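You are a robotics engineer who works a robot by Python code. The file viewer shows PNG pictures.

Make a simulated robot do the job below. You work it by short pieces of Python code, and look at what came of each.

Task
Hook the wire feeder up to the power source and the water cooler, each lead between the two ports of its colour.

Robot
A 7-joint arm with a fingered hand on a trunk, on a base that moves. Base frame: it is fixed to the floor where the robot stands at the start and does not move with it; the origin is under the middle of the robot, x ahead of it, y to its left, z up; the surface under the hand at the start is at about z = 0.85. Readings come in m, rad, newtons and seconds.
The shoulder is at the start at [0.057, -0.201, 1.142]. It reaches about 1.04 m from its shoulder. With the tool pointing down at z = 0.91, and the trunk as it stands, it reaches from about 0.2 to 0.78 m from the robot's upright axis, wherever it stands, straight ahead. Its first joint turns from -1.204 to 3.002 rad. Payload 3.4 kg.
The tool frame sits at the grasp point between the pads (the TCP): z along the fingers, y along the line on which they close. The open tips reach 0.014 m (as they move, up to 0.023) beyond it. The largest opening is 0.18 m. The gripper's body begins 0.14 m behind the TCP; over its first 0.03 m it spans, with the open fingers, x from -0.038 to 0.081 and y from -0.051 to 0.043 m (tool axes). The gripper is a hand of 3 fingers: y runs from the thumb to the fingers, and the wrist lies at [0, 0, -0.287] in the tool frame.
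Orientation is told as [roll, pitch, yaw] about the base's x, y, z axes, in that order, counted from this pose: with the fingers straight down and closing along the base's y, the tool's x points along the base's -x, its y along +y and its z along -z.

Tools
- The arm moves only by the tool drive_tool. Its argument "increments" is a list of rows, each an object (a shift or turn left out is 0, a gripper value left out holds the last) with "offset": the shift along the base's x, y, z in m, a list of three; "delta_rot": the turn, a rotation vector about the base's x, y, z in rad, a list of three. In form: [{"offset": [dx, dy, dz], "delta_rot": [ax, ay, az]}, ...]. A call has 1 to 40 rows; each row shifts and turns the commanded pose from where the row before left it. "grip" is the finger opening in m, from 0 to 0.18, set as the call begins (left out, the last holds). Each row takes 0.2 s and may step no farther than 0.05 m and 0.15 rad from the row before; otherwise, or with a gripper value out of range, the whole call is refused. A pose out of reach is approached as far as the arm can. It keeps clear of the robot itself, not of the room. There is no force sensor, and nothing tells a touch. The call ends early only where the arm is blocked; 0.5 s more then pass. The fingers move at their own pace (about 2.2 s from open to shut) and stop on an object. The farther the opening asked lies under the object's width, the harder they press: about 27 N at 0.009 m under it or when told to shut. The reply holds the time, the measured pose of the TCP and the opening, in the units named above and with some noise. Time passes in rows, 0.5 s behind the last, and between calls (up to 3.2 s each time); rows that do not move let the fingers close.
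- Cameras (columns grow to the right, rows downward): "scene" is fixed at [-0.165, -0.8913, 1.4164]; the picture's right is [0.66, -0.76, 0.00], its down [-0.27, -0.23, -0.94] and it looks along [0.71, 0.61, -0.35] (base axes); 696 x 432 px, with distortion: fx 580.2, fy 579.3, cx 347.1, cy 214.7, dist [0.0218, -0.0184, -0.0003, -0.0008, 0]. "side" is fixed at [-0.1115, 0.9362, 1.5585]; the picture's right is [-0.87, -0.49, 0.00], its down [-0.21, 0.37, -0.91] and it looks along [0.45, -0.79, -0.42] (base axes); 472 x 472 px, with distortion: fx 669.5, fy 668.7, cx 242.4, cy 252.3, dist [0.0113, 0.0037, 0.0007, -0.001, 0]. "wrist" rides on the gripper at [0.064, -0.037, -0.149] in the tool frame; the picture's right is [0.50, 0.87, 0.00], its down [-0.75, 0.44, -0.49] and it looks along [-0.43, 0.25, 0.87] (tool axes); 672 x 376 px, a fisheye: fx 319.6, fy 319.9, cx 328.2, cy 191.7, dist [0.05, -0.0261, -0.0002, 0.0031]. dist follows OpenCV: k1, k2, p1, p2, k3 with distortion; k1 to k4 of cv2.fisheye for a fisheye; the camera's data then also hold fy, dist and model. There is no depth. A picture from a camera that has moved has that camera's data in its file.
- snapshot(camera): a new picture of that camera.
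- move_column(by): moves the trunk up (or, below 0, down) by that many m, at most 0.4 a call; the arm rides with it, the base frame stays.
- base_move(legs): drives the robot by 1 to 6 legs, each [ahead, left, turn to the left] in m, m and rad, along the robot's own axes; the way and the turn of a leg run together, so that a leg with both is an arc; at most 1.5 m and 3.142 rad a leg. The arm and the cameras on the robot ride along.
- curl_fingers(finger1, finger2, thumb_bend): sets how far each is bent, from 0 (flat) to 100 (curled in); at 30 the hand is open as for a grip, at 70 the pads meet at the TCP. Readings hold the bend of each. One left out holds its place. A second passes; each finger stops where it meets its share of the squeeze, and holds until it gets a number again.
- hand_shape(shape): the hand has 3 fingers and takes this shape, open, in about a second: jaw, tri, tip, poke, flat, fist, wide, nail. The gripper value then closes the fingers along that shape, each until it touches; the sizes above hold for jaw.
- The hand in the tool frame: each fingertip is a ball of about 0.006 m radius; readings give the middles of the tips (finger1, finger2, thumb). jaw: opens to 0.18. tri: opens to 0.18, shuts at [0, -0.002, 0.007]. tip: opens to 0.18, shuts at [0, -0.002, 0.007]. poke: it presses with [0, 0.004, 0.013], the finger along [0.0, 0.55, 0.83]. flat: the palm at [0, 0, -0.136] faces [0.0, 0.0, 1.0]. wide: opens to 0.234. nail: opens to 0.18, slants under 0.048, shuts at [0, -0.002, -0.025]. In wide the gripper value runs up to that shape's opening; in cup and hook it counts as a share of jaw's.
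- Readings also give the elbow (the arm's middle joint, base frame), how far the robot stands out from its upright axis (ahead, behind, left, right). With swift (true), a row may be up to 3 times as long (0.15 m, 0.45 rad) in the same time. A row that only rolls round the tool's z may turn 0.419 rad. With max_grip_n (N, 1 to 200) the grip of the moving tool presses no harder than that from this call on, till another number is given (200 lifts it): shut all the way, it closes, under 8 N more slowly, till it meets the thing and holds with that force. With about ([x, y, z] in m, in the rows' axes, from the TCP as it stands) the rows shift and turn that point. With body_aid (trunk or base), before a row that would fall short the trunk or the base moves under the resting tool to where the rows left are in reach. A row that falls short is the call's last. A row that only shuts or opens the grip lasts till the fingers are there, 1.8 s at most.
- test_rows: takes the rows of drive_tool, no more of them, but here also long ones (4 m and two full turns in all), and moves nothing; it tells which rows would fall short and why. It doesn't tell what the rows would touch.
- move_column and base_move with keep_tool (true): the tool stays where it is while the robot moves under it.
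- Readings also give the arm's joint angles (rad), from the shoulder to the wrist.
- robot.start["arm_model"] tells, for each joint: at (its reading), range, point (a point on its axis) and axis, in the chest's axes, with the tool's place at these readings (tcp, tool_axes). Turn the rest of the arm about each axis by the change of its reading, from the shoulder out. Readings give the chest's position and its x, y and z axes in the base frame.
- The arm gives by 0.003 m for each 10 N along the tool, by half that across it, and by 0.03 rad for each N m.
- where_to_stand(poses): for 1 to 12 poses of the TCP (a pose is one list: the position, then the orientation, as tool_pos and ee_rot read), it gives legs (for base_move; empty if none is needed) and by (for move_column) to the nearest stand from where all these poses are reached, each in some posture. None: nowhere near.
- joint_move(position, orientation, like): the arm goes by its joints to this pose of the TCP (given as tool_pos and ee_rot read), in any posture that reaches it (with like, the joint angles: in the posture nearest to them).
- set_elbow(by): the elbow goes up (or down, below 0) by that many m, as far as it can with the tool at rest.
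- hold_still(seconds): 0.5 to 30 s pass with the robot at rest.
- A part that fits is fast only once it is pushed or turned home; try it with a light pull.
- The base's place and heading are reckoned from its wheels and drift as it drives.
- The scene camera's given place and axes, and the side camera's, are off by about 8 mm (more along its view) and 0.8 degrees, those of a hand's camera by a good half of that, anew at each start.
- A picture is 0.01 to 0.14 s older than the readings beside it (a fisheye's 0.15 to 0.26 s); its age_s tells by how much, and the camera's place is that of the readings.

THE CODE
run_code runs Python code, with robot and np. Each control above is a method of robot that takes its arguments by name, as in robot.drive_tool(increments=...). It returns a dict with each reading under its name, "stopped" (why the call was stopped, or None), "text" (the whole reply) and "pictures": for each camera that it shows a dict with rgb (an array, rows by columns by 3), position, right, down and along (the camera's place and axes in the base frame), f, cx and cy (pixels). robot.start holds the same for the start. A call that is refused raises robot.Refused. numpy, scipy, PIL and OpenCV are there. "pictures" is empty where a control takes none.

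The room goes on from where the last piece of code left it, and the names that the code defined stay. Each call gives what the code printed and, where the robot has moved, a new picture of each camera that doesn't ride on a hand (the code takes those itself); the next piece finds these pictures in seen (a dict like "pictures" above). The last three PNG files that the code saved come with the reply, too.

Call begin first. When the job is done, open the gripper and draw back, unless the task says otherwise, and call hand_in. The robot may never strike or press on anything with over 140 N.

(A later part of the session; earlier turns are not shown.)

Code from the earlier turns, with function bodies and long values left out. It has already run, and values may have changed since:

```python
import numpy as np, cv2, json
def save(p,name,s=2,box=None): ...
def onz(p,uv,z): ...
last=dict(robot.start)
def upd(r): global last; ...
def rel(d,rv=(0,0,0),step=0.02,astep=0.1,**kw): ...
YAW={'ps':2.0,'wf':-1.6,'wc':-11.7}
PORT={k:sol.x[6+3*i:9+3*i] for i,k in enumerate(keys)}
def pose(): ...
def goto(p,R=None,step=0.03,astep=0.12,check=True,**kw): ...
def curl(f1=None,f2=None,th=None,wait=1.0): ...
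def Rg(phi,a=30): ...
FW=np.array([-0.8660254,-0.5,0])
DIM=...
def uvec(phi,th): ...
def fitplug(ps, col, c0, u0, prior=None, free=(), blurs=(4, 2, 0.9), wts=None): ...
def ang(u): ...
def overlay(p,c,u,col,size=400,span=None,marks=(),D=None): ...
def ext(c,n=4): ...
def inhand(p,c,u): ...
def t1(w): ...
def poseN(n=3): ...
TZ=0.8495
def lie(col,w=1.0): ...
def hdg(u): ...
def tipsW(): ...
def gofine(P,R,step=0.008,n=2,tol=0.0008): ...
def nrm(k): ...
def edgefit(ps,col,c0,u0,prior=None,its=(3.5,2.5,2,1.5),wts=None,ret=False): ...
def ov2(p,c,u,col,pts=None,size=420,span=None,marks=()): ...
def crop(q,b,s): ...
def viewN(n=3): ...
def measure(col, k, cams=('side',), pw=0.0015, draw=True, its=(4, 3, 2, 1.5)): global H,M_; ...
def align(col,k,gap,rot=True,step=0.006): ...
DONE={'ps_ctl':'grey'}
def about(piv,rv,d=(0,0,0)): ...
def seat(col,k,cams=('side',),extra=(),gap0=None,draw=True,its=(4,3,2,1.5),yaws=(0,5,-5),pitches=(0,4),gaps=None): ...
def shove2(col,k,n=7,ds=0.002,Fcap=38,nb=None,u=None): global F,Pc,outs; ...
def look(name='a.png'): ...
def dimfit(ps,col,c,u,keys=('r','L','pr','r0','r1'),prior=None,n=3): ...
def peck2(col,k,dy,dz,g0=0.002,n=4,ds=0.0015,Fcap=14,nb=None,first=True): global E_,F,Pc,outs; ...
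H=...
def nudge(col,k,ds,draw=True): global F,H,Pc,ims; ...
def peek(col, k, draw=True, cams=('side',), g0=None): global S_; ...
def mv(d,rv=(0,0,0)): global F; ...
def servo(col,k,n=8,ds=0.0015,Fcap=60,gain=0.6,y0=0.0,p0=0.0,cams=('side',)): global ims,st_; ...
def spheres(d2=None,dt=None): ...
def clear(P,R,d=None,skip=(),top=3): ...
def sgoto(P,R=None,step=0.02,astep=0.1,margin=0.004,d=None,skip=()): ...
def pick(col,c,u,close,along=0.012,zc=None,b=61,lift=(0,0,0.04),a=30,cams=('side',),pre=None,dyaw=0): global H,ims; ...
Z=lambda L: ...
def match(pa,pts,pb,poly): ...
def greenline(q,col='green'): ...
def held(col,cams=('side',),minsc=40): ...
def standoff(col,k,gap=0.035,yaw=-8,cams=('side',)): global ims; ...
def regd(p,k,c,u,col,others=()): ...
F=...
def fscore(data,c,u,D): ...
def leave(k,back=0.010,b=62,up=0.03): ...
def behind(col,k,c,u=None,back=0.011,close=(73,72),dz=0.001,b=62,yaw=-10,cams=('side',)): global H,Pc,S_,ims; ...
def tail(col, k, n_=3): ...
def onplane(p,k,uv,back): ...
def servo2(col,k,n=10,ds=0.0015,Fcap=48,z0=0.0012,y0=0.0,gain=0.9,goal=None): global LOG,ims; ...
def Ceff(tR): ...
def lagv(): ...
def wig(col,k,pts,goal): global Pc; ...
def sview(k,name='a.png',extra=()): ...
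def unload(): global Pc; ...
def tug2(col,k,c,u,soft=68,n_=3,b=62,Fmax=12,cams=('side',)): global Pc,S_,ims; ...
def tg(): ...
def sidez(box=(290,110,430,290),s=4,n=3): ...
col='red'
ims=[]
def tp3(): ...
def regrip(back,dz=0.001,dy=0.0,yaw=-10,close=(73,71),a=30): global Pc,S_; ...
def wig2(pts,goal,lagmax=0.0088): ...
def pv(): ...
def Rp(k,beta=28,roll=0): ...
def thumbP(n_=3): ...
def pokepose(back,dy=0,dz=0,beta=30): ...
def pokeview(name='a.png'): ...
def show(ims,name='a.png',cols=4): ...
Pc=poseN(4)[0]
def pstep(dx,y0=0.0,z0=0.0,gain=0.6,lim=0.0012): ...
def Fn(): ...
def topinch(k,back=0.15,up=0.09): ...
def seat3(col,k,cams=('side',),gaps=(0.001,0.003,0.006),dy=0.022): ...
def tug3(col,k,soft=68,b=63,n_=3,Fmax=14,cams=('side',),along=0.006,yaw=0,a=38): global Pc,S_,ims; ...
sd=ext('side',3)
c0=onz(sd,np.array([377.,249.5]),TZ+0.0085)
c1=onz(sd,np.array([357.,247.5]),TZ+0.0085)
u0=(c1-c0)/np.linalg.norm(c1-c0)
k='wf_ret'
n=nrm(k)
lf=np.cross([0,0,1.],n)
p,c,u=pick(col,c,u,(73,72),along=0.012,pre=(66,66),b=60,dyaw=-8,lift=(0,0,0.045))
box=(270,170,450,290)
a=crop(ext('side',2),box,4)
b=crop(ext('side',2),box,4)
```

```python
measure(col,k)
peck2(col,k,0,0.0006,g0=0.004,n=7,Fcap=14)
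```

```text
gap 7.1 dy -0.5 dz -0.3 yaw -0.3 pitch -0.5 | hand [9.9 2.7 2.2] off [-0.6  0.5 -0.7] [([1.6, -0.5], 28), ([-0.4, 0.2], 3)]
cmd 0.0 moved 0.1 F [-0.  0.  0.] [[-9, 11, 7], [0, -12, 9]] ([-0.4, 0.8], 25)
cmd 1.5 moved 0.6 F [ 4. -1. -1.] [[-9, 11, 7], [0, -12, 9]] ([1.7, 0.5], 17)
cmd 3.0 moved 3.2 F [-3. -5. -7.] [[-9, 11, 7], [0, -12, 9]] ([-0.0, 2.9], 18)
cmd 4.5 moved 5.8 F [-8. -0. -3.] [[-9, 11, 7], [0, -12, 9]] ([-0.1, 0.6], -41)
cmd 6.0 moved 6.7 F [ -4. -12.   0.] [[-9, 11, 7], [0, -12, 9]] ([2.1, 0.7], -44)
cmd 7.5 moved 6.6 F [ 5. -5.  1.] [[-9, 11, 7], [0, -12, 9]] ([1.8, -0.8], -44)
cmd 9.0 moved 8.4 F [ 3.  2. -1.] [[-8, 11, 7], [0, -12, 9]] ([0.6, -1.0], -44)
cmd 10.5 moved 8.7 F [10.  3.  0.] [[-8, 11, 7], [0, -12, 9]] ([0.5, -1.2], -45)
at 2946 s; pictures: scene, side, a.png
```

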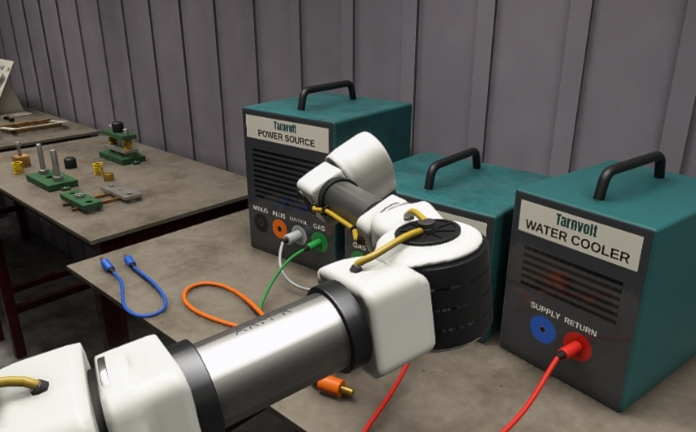

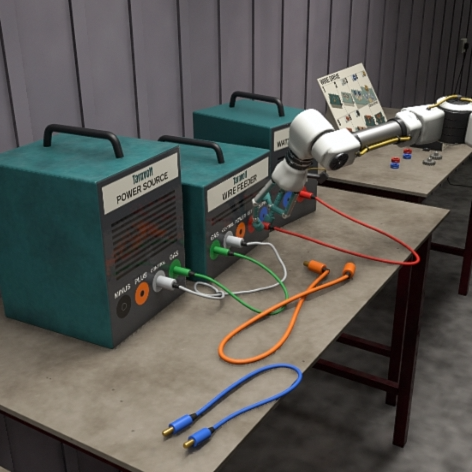

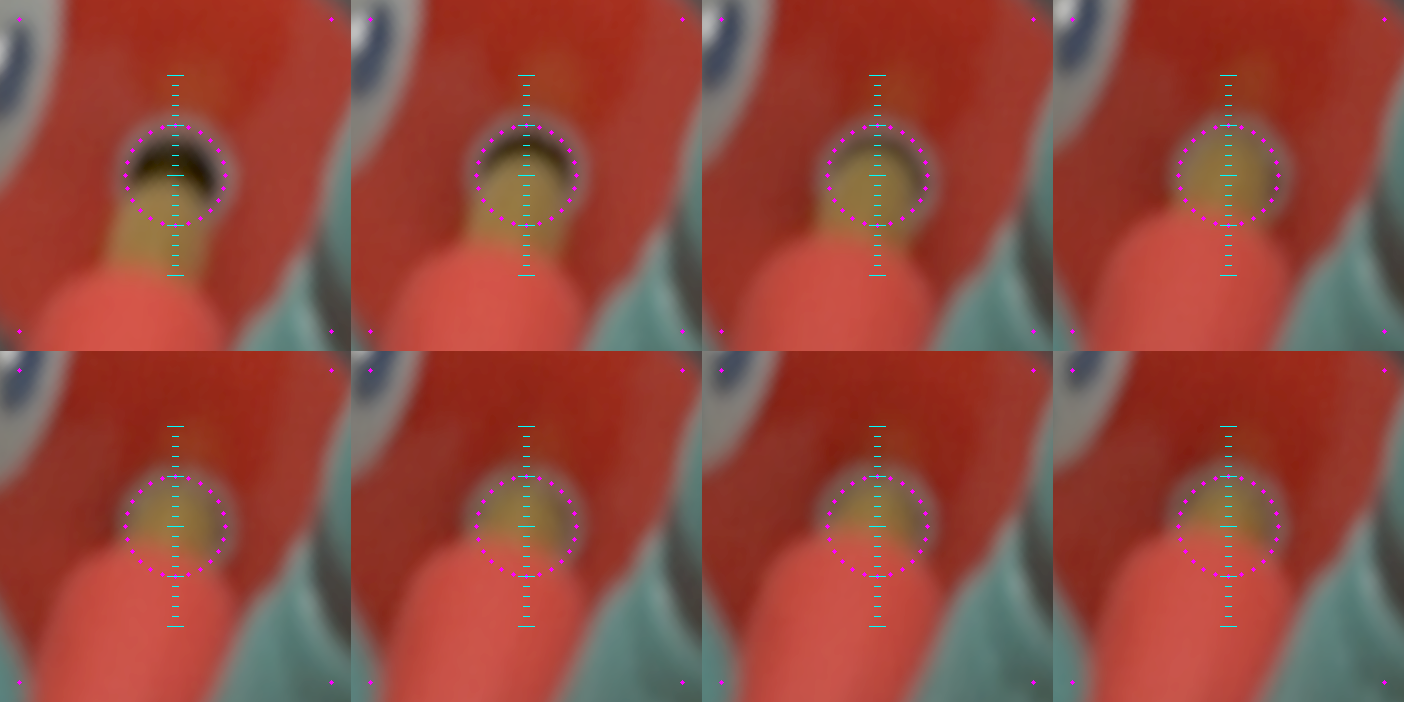

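```python
ims=[]; measure(col,k); S_=(M_['c'],M_['u'])
def slide(n_=6,Fcap=14):
    nn=nrm(k); f0=np.array(last['fingertips'][1])
    for i in range(n_):
        mv(nn*0.0015); print(tp3(),clear(*pose(),top=1))
        if F@nn>Fcap or clear(*pose(),top=1)[0][0]<0.0025: break
slide(6); measure(col,k); show(ims,'b.png',4)
```

```text
gap -4.6 dy -0.2 dz 2.6 yaw -0.2 pitch 1.7 | hand [10.9  2.8  2.5] off [-0.4 -0.2 -0.5] [([0.5, -0.9], -44), ([-0.4, 0.3], 2)]
d [1.8 1.4 1.9] F [ 5. -6. -7.] [[-8, 11, 7], [0, -12, 9]] [[31.8, 13.2, 3.7], [33.9, -11.0, 4.9]] [(0.007, 'f2k', 'wf')]
d [1.6 0.3 0.2] F [ 4. -7. -8.] [[-8, 11, 7], [0, -12, 9]] [[30.2, 13.5, 3.9], [32.3, -10.8, 5.0]] [(0.0053, 'f2k', 'wf')]
d [ 1.5  0.1 -1. ] F [ 5. -8. -4.] [[-8, 11, 7], [0, -12, 9]] [[28.7, 13.5, 2.9], [30.8, -10.7, 4.1]] [(0.0038, 'f2k', 'wf')]
d [ 2.1 -1.  -0.4] F [ 3. -1. -4.] [[-8, 11, 5], [0, -12, 9]] [[27.7, 12.7, 4.2], [28.7, -11.8, 3.7]] [(0.0018, 'f2k', 'wf')]
gap -10.4 dy 0.1 dz 2.1 yaw 0.5 pitch 0.8 | hand [11.4  2.5  1.9] off [0.1 0.5 0.2] [([0.3, 0.8], -47), ([-0.4, 0.3], 2)]
at 2952 s; pictures: scene, side, b.png
```

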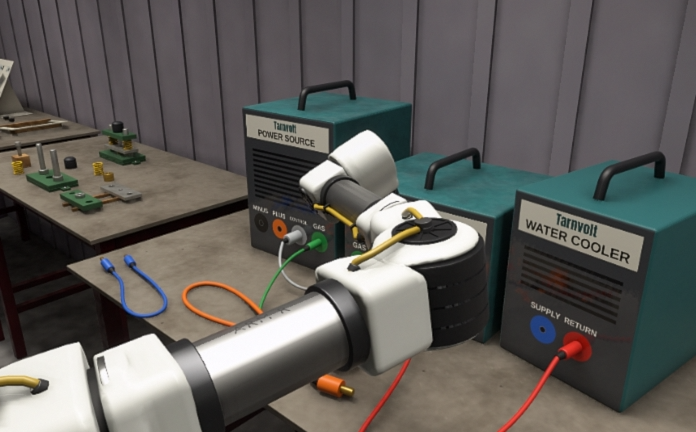

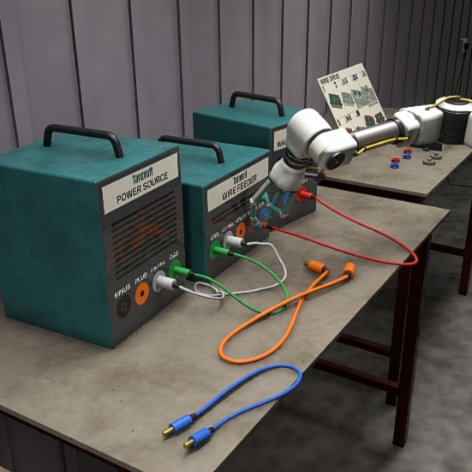

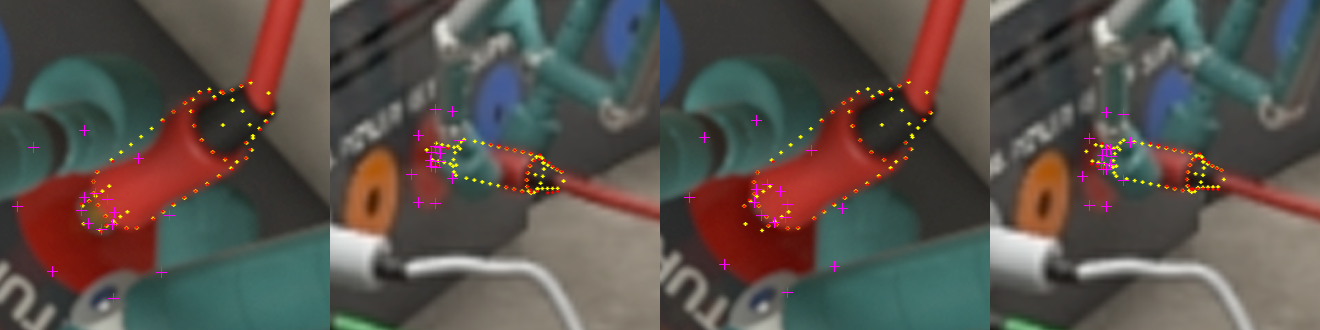

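```python
about(tipsW()[1:].mean(0),-lf*np.radians(3)); print(clear(*pose(),top=1))
leave(k,back=0.02); c,u,g=seat(col,k,gap0=0.007)
```

```text
[(0.0041, 'f2k', 'wf')]
leave [(0.0137, 'f2k', 'wf'), (0.0161, 'f2c', 'wf'), (0.0207, 'f2m', 'wf')]
wf_ret body to face 7.5 mm, yaw 1.3 pitch 1.3 score 83 [(80, np.float64(7.5)), (83, np.float64(7.5)), (83, np.float64(7.5)), (80, np.float64(7.6)), (79, np.float64(7.8)), (80, np.float64(7.6))] [([0.3, 1.0], -42), ([-0.4, 0.3], 2)]
at 2960 s; pictures: scene, side, a.png
```

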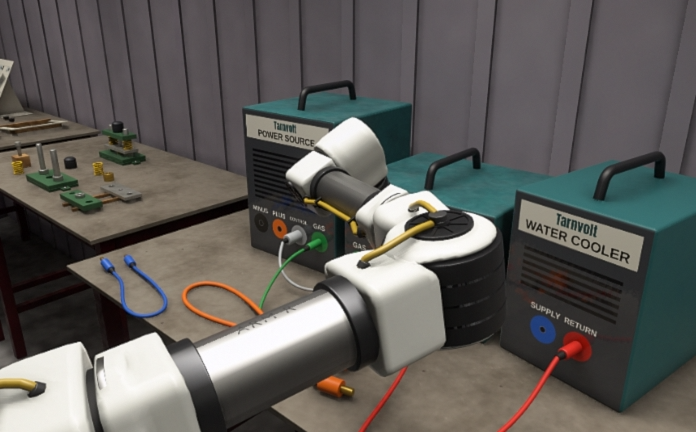

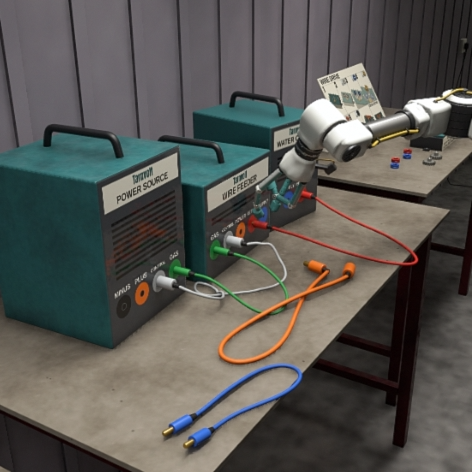

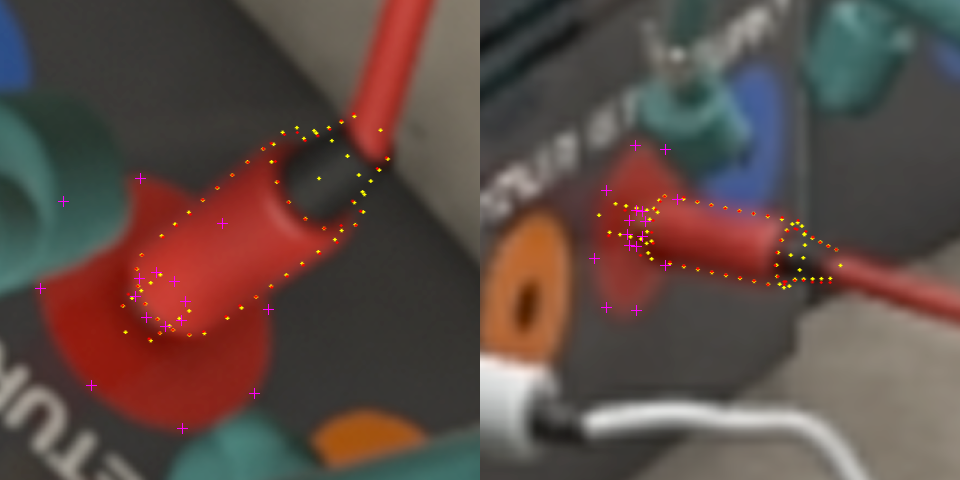

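```python
def topoke(side=1,off=0.012,back=0.088):
    global Pc
    n=nrm(k); R_=Rp(k,30); P0=PORT[k]-n*0.13+[0,0,0.08]
    sgoto(P0,Rg(YAW[k[:2]]-30,35),step=0.015); print(t1([(P0,R_),(PORT[k]-n*0.10,R_),(PORT[k]-n*0.055,R_)]))
    goto(P0,R_,step=0.015); upd(robot.hand_shape(shape='poke')); upd(robot.hold_still(seconds=1.0)); print(last['elbow'])
    goto(*pokepose(0.105,side*off,0.03),step=0.01); goto(*pokepose(back+0.005,side*off,0.002),step=0.006); gofine(*pokepose(back,side*off*0.7,0),step=0.004)
    Pc=poseN(4)[0]; print((thumbP()*1e3).round(1),last['elbow'])
topoke(); p=pokeview('b.png')
```

```text
every row is in reach
goto err [-0.0002 -0.0017  0.0032] 0.02 None
[0.1588, -0.7613, 1.0752]
goto err [0.0026 0.0011 0.0015] 0.003 None
[87.4  9.7  0.4] [0.1613, -0.7424, 1.0386]
wf_pow [ 0.8 -0. ] 48
wf_sup [ 0.6 -0.2] 39
at 2974 s; pictures: scene, side, b.png
```

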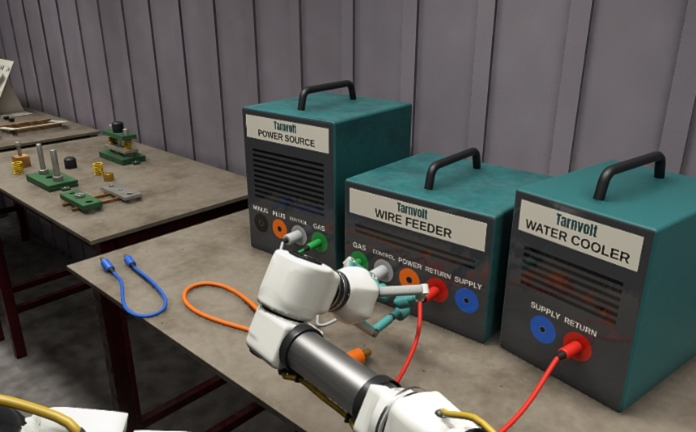

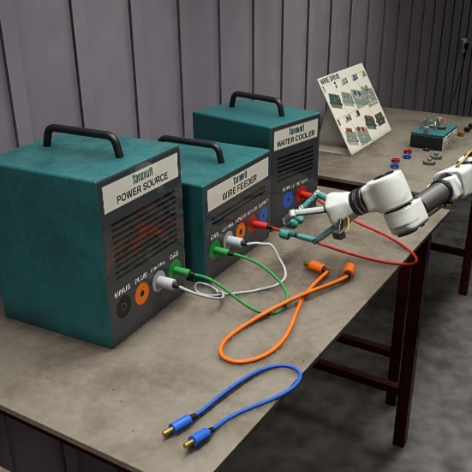

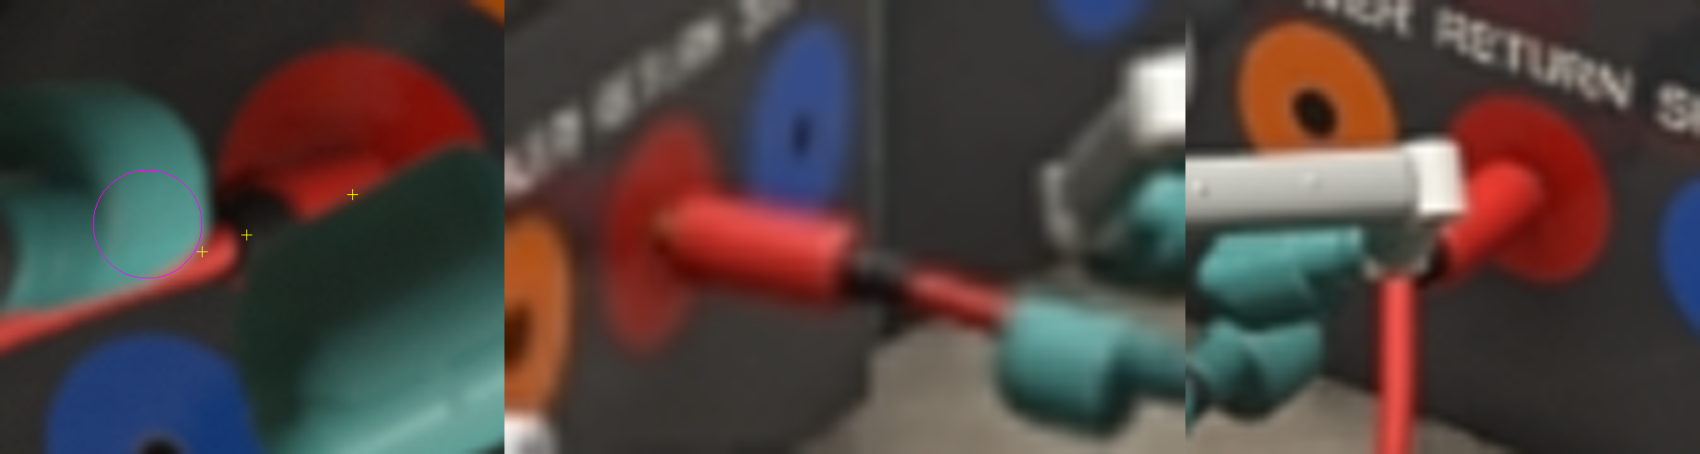

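```python
for dx,y0 in ((0.004,0.006),(0.004,0.003),(0.003,0.001),(0.003,0),(0.002,0)):
    t,L=pstep(dx,y0,-0.0005,gain=0.8,lim=0.003)
p=pokeview('b.png')
```

```text
thumb [82.6  7.9 -0.2] lag [-0.9 -1.2 -0.1] [-0.3  0.3  6.2]
thumb [78.7  4.6  0.8] lag [-0.7 -0.9 -1.4] [-0.3  0.3  6.2]
thumb [77.7  1.8 -2. ] lag [ 1.3 -1.   0.4] [-0.3  0.3  6.2]
thumb [75.4 -0.5 -0.1] lag [ 2.  -0.2 -0.3] [-0.3  0.3  6.2]
thumb [71.8 -0.1 -1.4] lag [ 0.4 -0.2  0.7] [-0.3  0.3  6.2]
wf_pow [-0.5 -0.4] 48
wf_sup [-0.6 -0.4] 38
at 2981 s; pictures: scene, side, b.png
```

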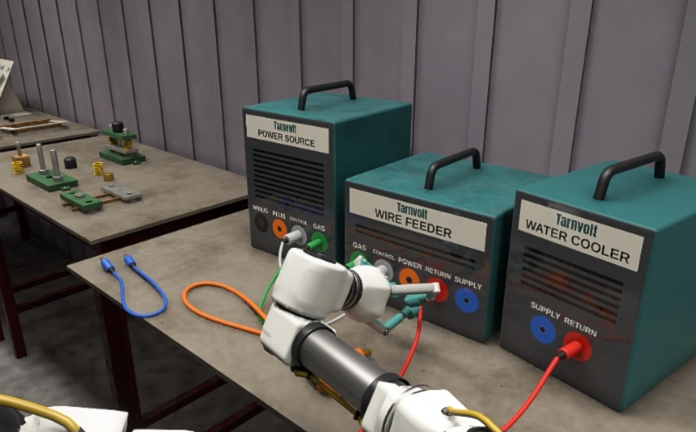

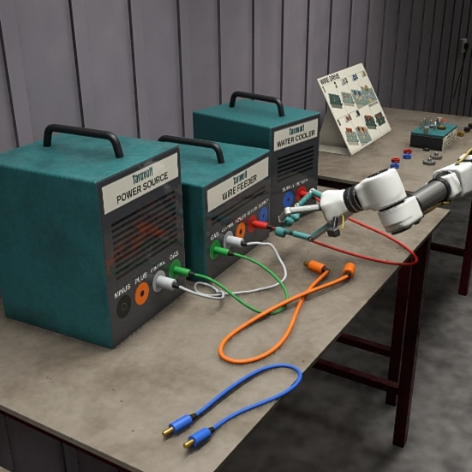

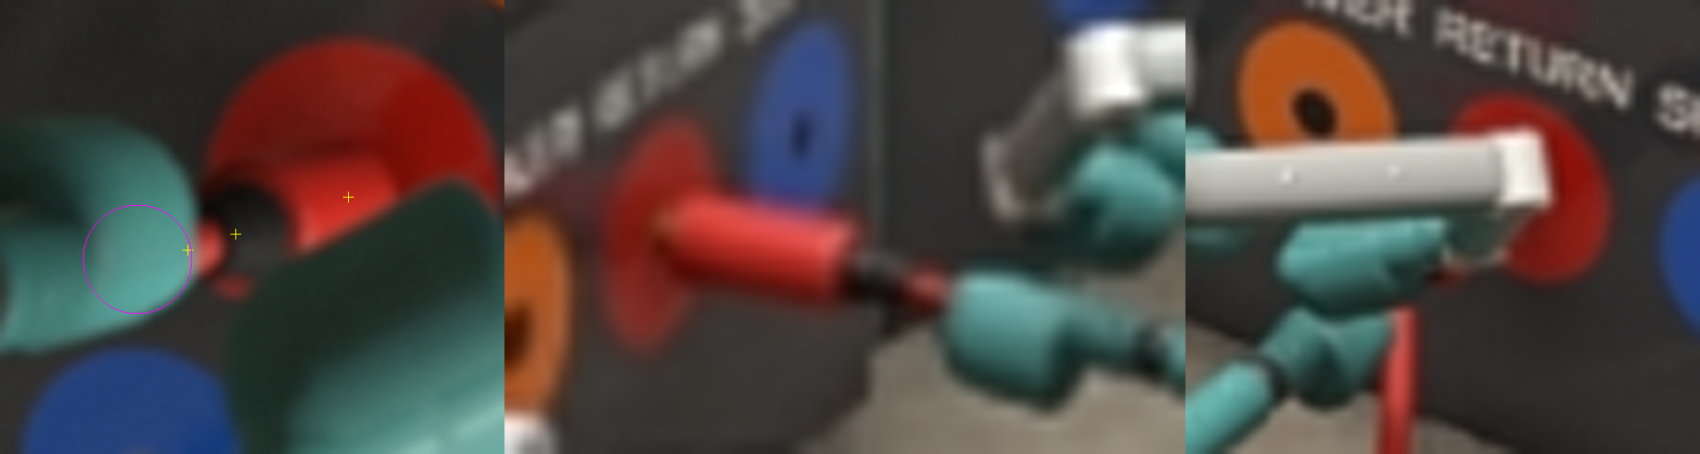

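```python
def push(n_=18,Fcap=47,home=0.0575,y0=0.0,z0=0.0003,Fhome=27):
    for i in range(n_):
        t,L=pstep(0.0015,y0,z0); f=Fn(); print('   F',round(f))
        if f>Fcap or abs(t[1:]).max()>0.0045: break
        if t[0]<home and f>Fhome: break
    return t,f
t,f=push(); p=pokeview('b.png')
```

```text
thumb [69.6  2.3  0.5] lag [-0.3 -2.6 -0.2] [-0.3  0.3  6.2]
   F -2
thumb [69.4  0.8  0.6] lag [ 1.  -2.2 -0.4] [-0.3  0.3  6.2]
   F 3
thumb [67.2 -1.4  0.3] lag [ 1.8 -0.3 -0.5] [-0.1  0.8  7.6]
   F 7
thumb [65.2  0.8 -0.9] lag [ 0.7 -1.7 -0.4] [-0.2 -0.4  7.6]
   F 2
thumb [64.1 -0.3 -0.5] lag [ 1.  -1.1 -0.1] [-0.2 -0.4  7.6]
   F 4
thumb [63.   0.3  1.2] lag [ 1.7 -1.3 -0.6] [0.1 0.3 7.5]
   F 6
thumb [62.2 -0.8  1.2] lag [ 2.4 -0.4 -1.2] [0.1 0.3 7.5]
   F 8
thumb [61.3  1.7 -0.9] lag [ 3.  -2.4  0.4] [0.1 0.3 7.5]
   F 13
thumb [61.2 -0.6 -0.8] lag [ 3.8 -1.3  0.4] [-0.1 -0.5  7.3]
   F 16
thumb [60.7  1.3 -0.4] lag [ 4.5 -2.2  0.6] [ 0.5 -0.6  7. ]
   F 20
thumb [60.4  1.8 -0.6] lag [ 5.7 -3.5  1.2] [ 0.5 -0.6  7. ]
   F 25
thumb [60.2  0.1 -0.1] lag [ 7.1 -3.   0.8] [ 0.4 -0.9  7.3]
   F 31
thumb [57.5 -1.7  1.3] lag [ 5.3 -2.6  1.3] [-0.9  0.2  5.9]
   F 24
thumb [55.4 -1.5 -0.3] lag [ 5.3 -0.8  0.7] [ 0.  -0.9  7.3]
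   F 23
thumb [54.9 -0.4  0.1] lag [ 6.9 -1.4  0.6] [-0.4 -0.7  7.8]
   F 30
wf_pow [0.9 0.1] 48
wf_sup [0.4 0.1] 39
at 2998 s; pictures: scene, side, b.png
```

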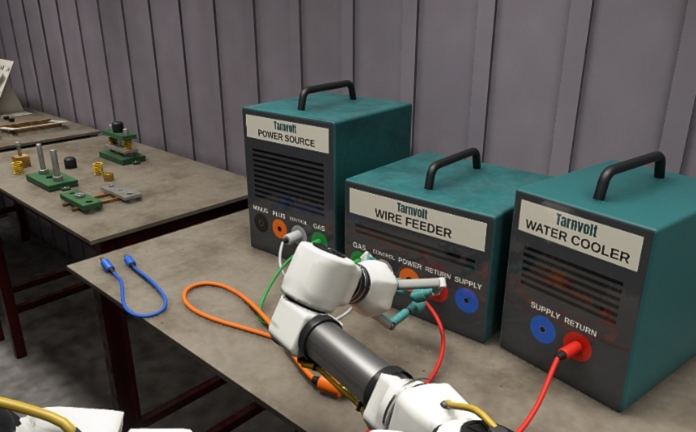

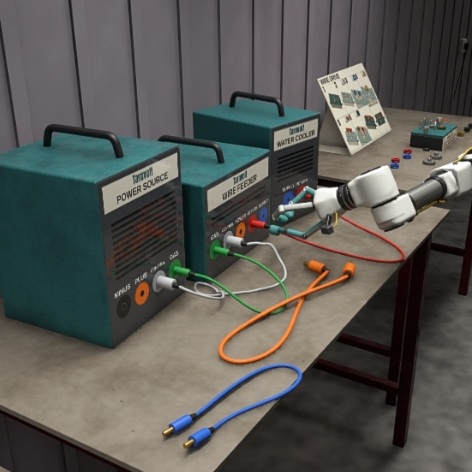

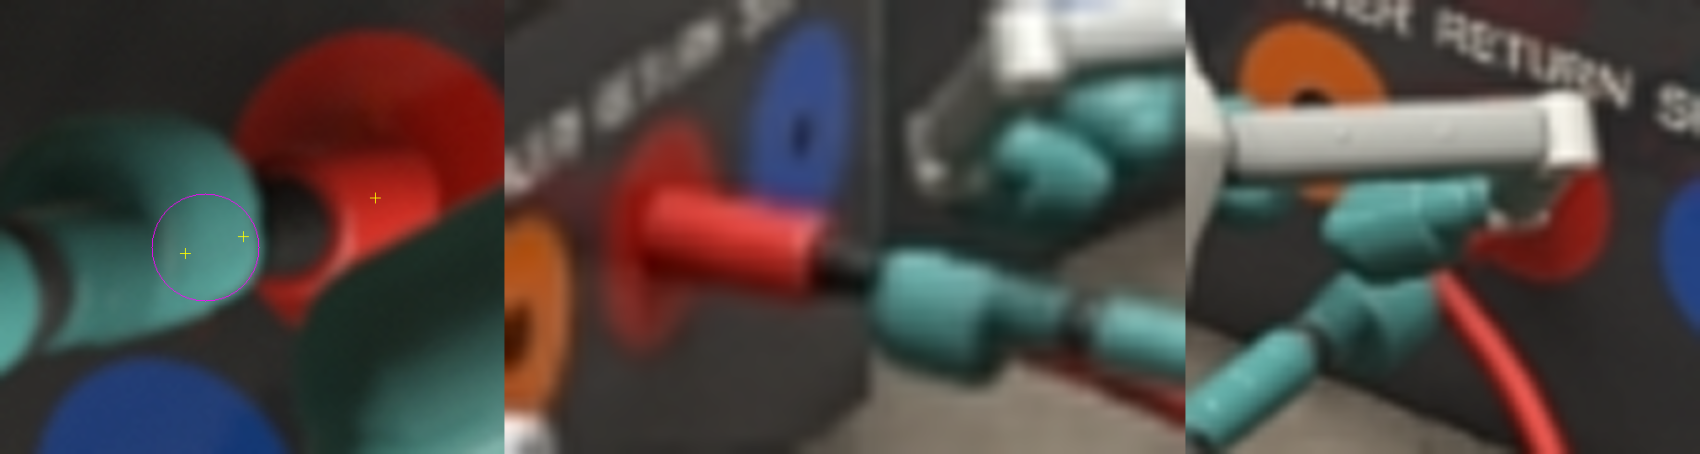

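```python
t,L=pstep(0.0015,0,0.0003); print(Fn())
def unpoke():
    n=nrm(k); unload(); rel(-n*0.015,step=0.004); rel(-n*0.01+[0,0,0.035],step=0.008); topinch(k)
unpoke(); c,u,g=seat3(col,k)
```

```text
thumb [55.1  0.2  0.2] lag [ 8.3 -1.6  1.4] [0.1 0.  7.1]
36.596540363424786
fingers [100.0, 60.0, 60.0] (np.float64(50.8), [[-26, 15, 7], [0, -29, 7]]) [0.1813, -0.7188, 1.2324]
goto err [ 0.0025  0.002  -0.0002] 0.004 None
wf_ret body to face 0.6 mm, yaw 0.3 pitch -1.2 score 77 [(77, np.float64(0.6)), (77, np.float64(0.7)), (77, np.float64(0.7)), (77, np.float64(0.7)), (73, np.float64(1.9)), (77, np.float64(1.6))] [([-1.1, 0.5], 16), ([-0.3, 0.2], 3)]
at 3019 s; pictures: scene, side, a.png, b.png
```

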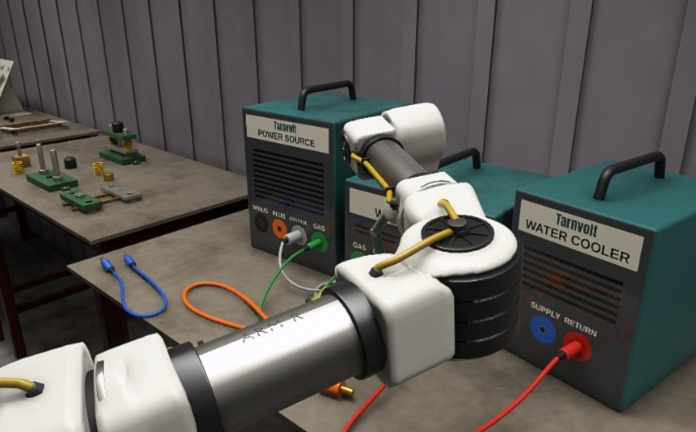

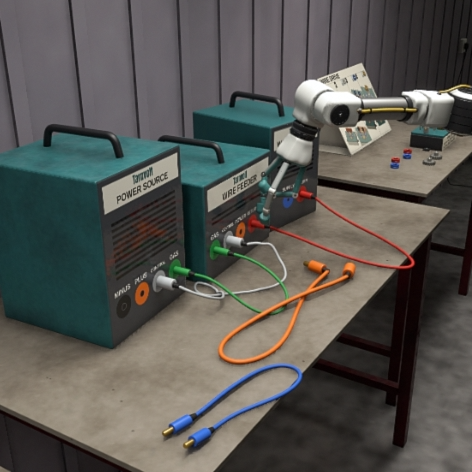

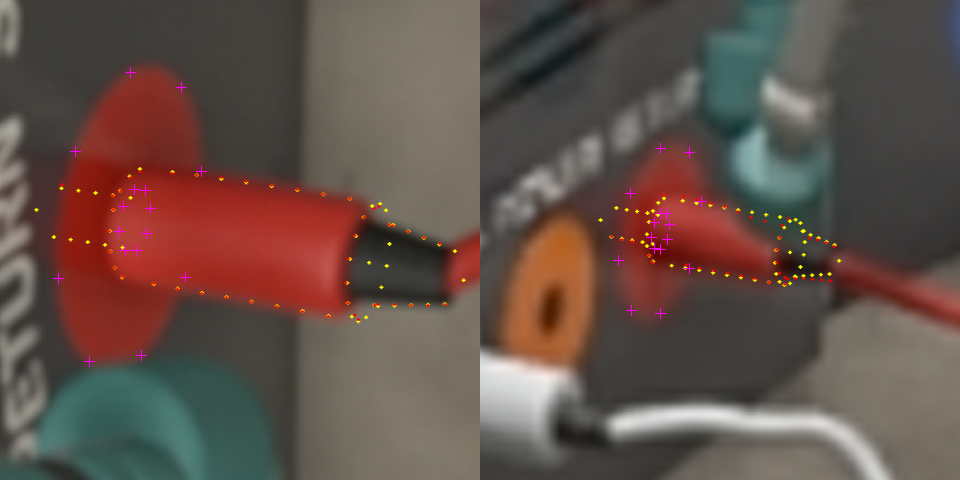

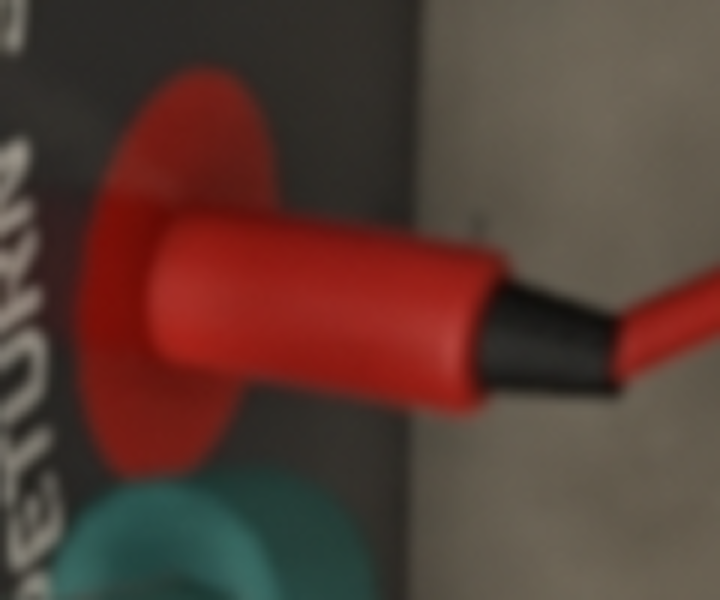

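```python
sgoto(PORT[k]-n*0.08+[0,0,0.05],Rg(YAW[k[:2]]+5,35),step=0.012)
g=tug3(col,k); c,u,g=seat3(col,k); DONE[k]='red'
sgoto([0.50,-0.38,0.98],Rg(10,30),step=0.015); sgoto([0.44,-0.37,0.935],Rg(-20,30),step=0.012); curl(None,57,57,wait=0.5)
p=viewN(3); col='orange'; D=DIM[col]; c,u,_=fitplug([p],col,np.array([0.4227,-0.3697,TZ+0.0125]),uvec(np.radians(-14),0),prior=lie(col,2)); print(c,ang(u)); show([overlay(p,c,u,col,500)],'c.png'); save(p,'b.png',1.5)
```

```text
goto err [-0.0024  0.0014 -0.0015] 0.002 None
[(0.0077, 'f2c', 'wf'), (0.0085, 'f2k', 'wf'), (0.0188, 'f2m', 'wf')]
[100.0, 66.0, 68.0] [[32.1, 14.3, -1.9], [31.9, -9.9, -0.6]]
short 1.5 yaw -2.0 pitch 1.9 sc 65 [1.5, 1.3, 1.3]
d [-2.1 -0.9 -0.8] F [2. 6. 4.] [[-12, 8, 9], [0, -13, 8]] short 2.0 yaw -1.9 pitch 2.5 sc 68 [2.0, 1.6, 1.0]
[[33.7, 12.9, -2.1], [33.8, -11.5, -1.7]]
d [ 0.6  1.4 -0.8] F [-11.  -4.   3.] [[-13, 8, 10], [0, -13, 8]] short 1.4 yaw -2.0 pitch 2.0 sc 69 [1.7, 1.4, 1.2]
[[32.1, 14.4, -3.5], [33.2, -10.1, -2.4]]
d [-4.4 -0.7 -0.7] F [ 3.  0. 10.] [[-17, 5, 11], [-1, -9, 6]] short 1.6 yaw 0.1 pitch 0.3 sc 64 [1.6, 1.4, 1.6]
[[32.1, 13.6, -1.7], [40.5, -7.2, -2.2]]
leave [(0.0175, 'f2c', 'wf'), (0.0183, 'f2k', 'wf'), (0.0288, 'f2m', 'wf')]
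wf_ret body to face 1.1 mm, yaw 0.0 pitch -0.2 score 83 [(81, np.float64(1.0)), (82, np.float64(1.0)), (81, np.float64(1.1)), (83, np.float64(1.1)), (77, np.float64(3.3)), (75, np.float64(3.0))] [([-0.0, -1.0], 18), ([-0.3, 0.2], 3)]
[ 0.4237 -0.3691  0.862 ] [-13.4   4.8]
at 3049 s; pictures: scene, side, a.png, c.png, b.png
```

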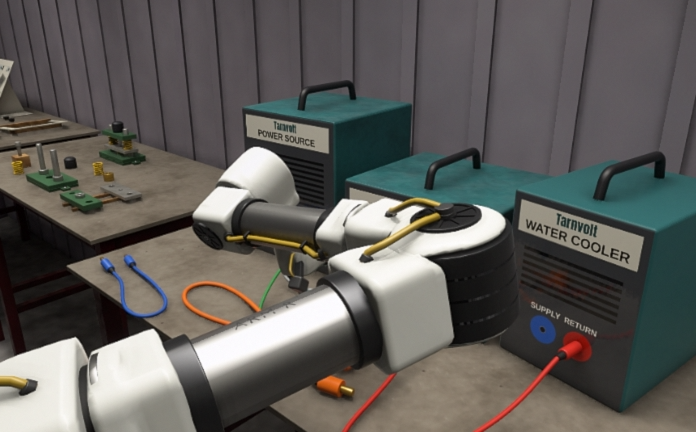

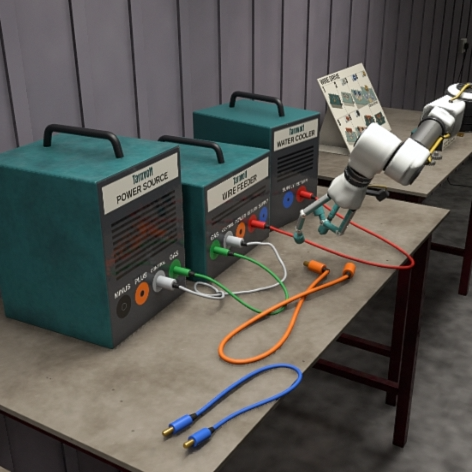

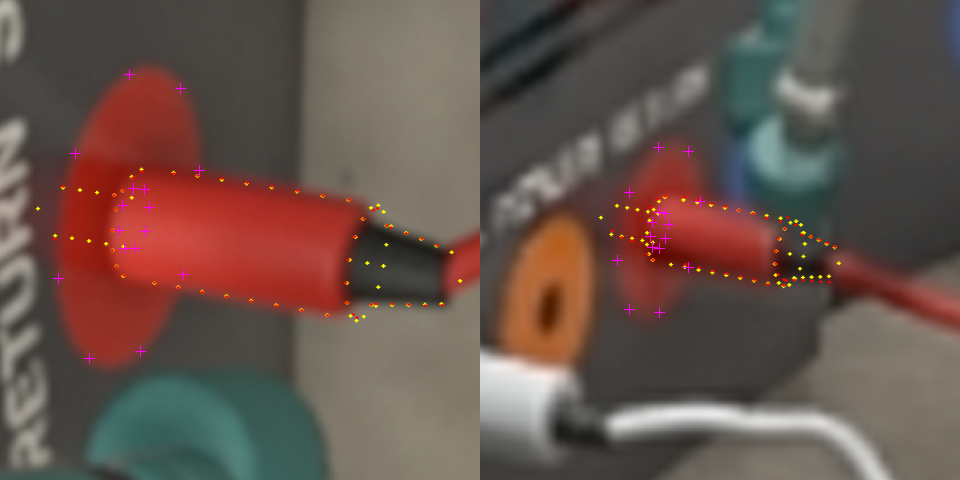

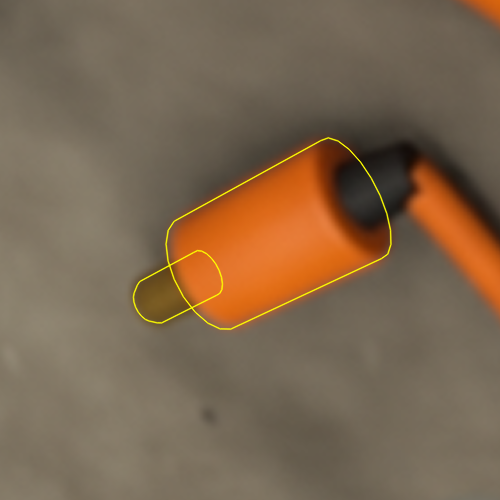

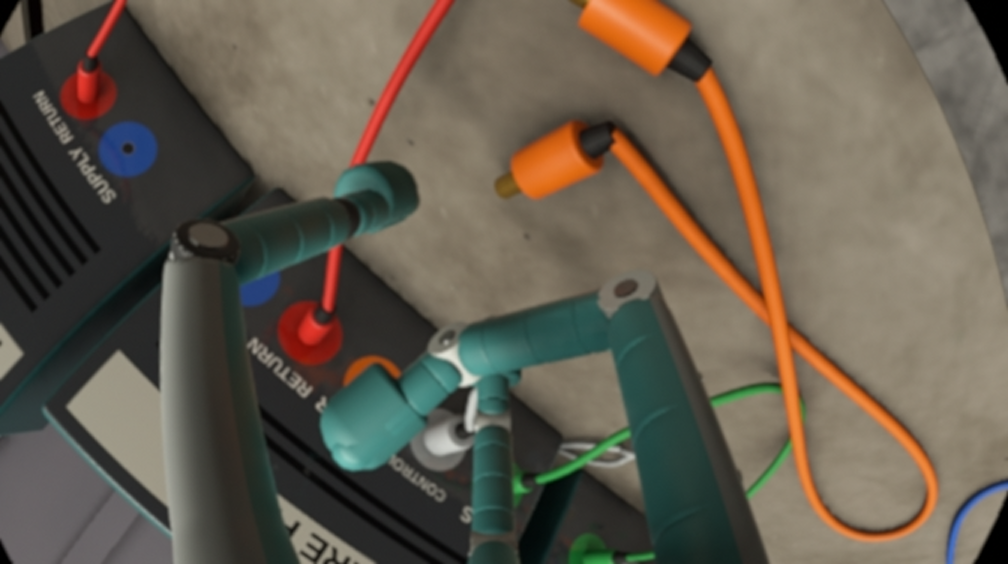

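```python
k='wf_pow'; n=nrm(k); lf=np.cross([0,0,1.],n)
p,c,u=pick(col,c,u,(72,70),along=0.012,pre=(63,63),b=58,dyaw=-8,lift=(0.01,0,0.045)); print(c,ang(u),H,tg())
```

```text
near fit [-0.8 -0.6  0. ] [-13.    2.2]
tips [[0.4535, -0.344, 0.8666], [0.4315, -0.4016, 0.8659]]
closed [[-12.0, 17.0, 9.0], [0.0, -14.0, 9.0]] [100.0, 64.0, 68.0]
mask fit [ 0.4229 -0.3633  0.9112] [-8.5  1.1]
0 0 68 [ 0.4246 -0.3625  0.9078] [-9.  -0.3]
0 6 77 [ 0.4263 -0.3629  0.9078] [-13.4   8.3]
0 -6 63 [ 0.4237 -0.3644  0.9128] [-6.2 -8.3]
score 77 c [ 0.4263 -0.3629  0.9078] ang [-13.4   8.3] hand [ 6.6  5.9 -3.5] [-0.866 -0.34   0.365] tips [[-12.0, 19.0, 9.0], [0.0, -11.0, 8.0]] [100.0, 64.0, 69.0]
along 0.0156
[ 0.4263 -0.3629  0.9078] [-13.4   8.3] (array([ 0.0066,  0.0059, -0.0035]), array([-0.8663, -0.3405,  0.3654])) (np.float64(32.2), [[-12, 19, 9], [0, -11, 8]])
at 3064 s; pictures: scene, side, a.png, b.png
```

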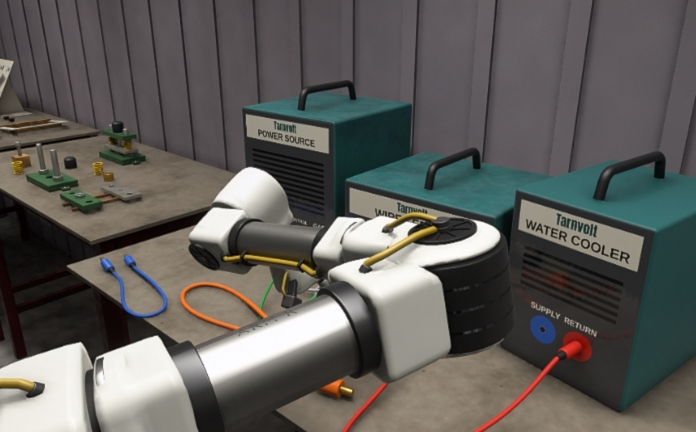

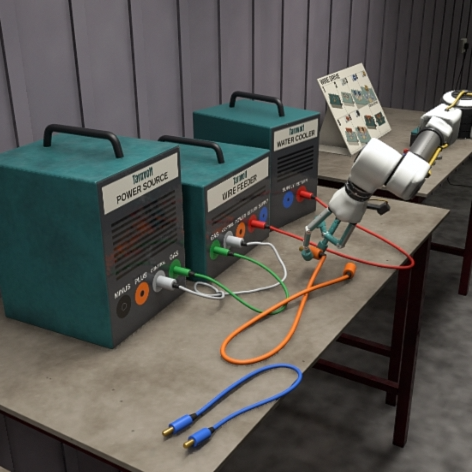

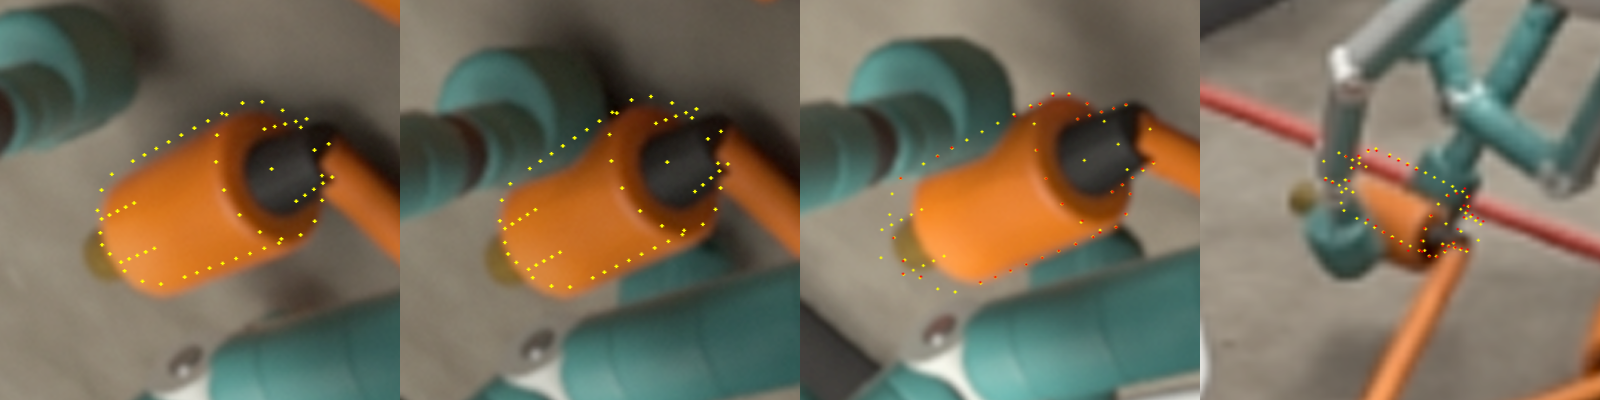

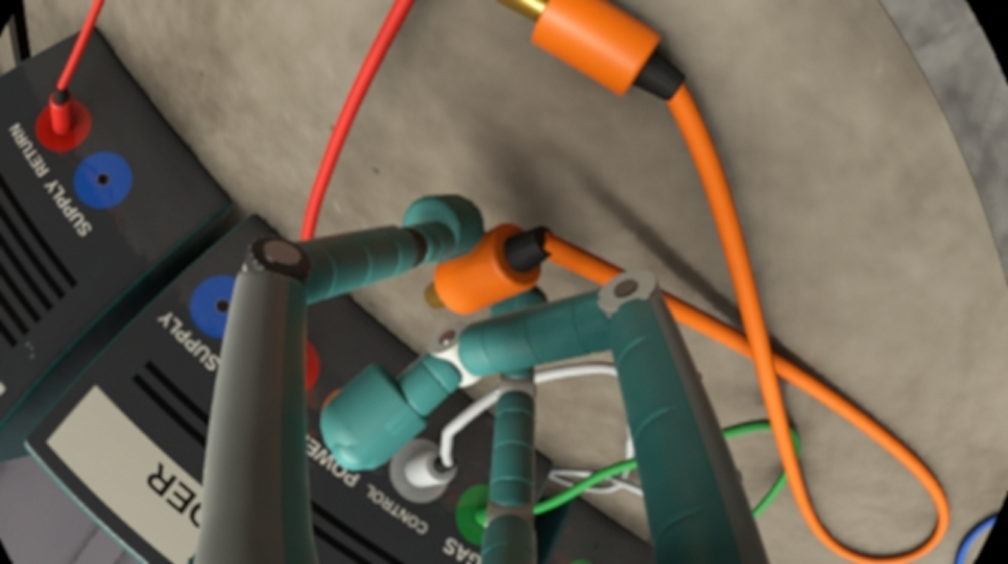

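```python
sgoto([0.50,-0.355,0.935],Rg(-13,30),step=0.01); print(tg())
def refit(cams=('side',),dzs=(-0.006,-0.003,0),yaws=(6,14),pts=(0,6),alongs=(0.012,)):
    global H,ims
    p=viewN(3); ps=[p]+[ext(cn,4) for cn in cams]
    tm=p['tp']+p['tR']@p['tips'][1:].mean(0); hy=hdg(p['tR']@FW); res=[]
    for dz in dzs:
      for y in yaws:
        for pt in pts:
          for al in alongs:
            u0=uvec(np.radians(hy+y),np.radians(pt)); c0=tm-u0*al+[0,0,dz]
            c,u,data=edgefit(ps,col,c0,u0,prior=lambda c,u:np.r_[(c-c0)/0.005,(u-u0)/0.15],its=(5,4,3,2,1.5),ret=True); res.append((fscore(data,c,u,DIM[col]),c,u,data))
    res.sort(key=lambda a:-a[0])
    for s_,c,u,data in res[:5]: print(s_,((c-tm)*1e3).round(1),ang(u))
    s_,c,u,data=res[0]; H=inhand(p,c,u); print(H)
    ims=[ov2(d[0],c,u,col,d[1][d[3]],size=500,span=130 if d[0]['model']=='fisheye' else 50) for d in data]; show(ims,'a.png',3); return p,c,u
p,c,u=refit()
```

```text
(np.float64(32.2), [[-12, 19, 9], [0, -11, 8]])
76 [-14.5   0.9   0. ] [-2.1  4.3]
76 [-13.8   0.8   0.1] [-1.4  3.3]
75 [-13.7   0.8   0.2] [-1.3  2.9]
74 [-13.6   0.8   0. ] [-1.3  3.2]
74 [-13.5   0.8   0. ] [-1.3  3. ]
(array([0.0063, 0.0084, 0.0011]), array([-0.8623, -0.2762,  0.4245]))
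at 3066 s; pictures: scene, side, a.png
```

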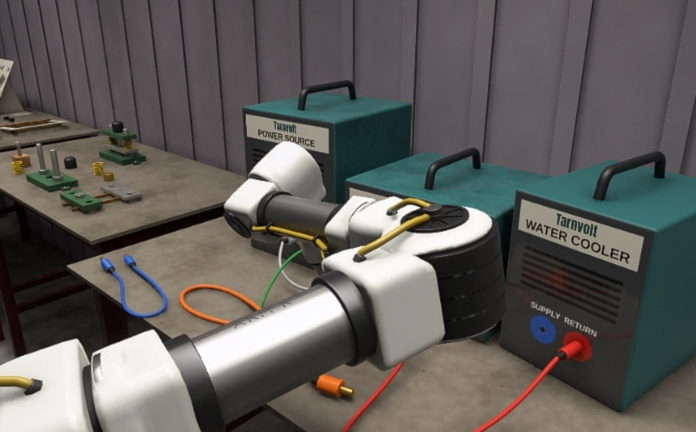

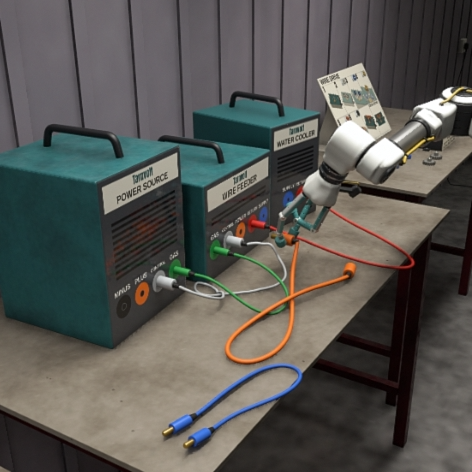

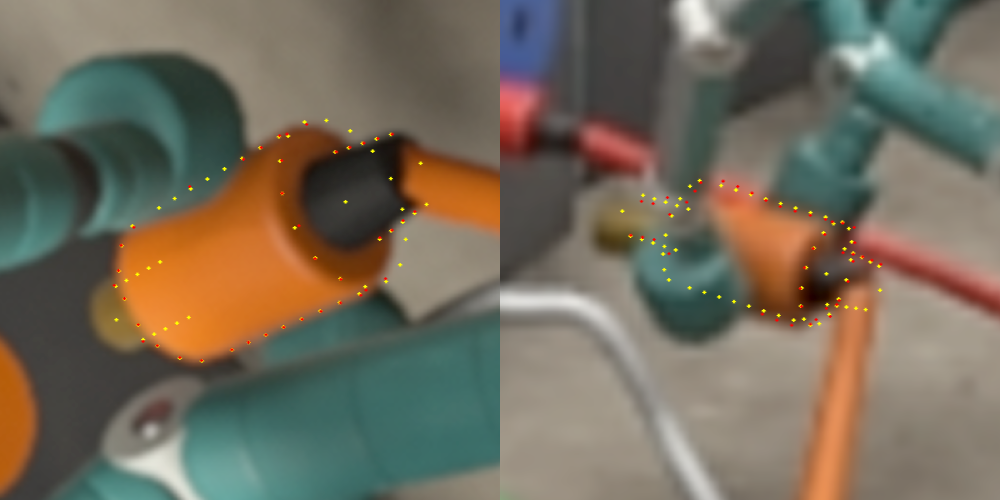

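```python
d=(c-p['position']); d/=np.linalg.norm(d); sd=ext('side',6)
out=[]
for s in (0.004,0.007):
    c2=c+d*s; out+=[ov2(p,c2,u,col,size=420,span=130),ov2(sd,c2,u,col,size=420,span=50)]
show(out,'a.png',4)
```

```text
at 3066 s; pictures: a.png
```

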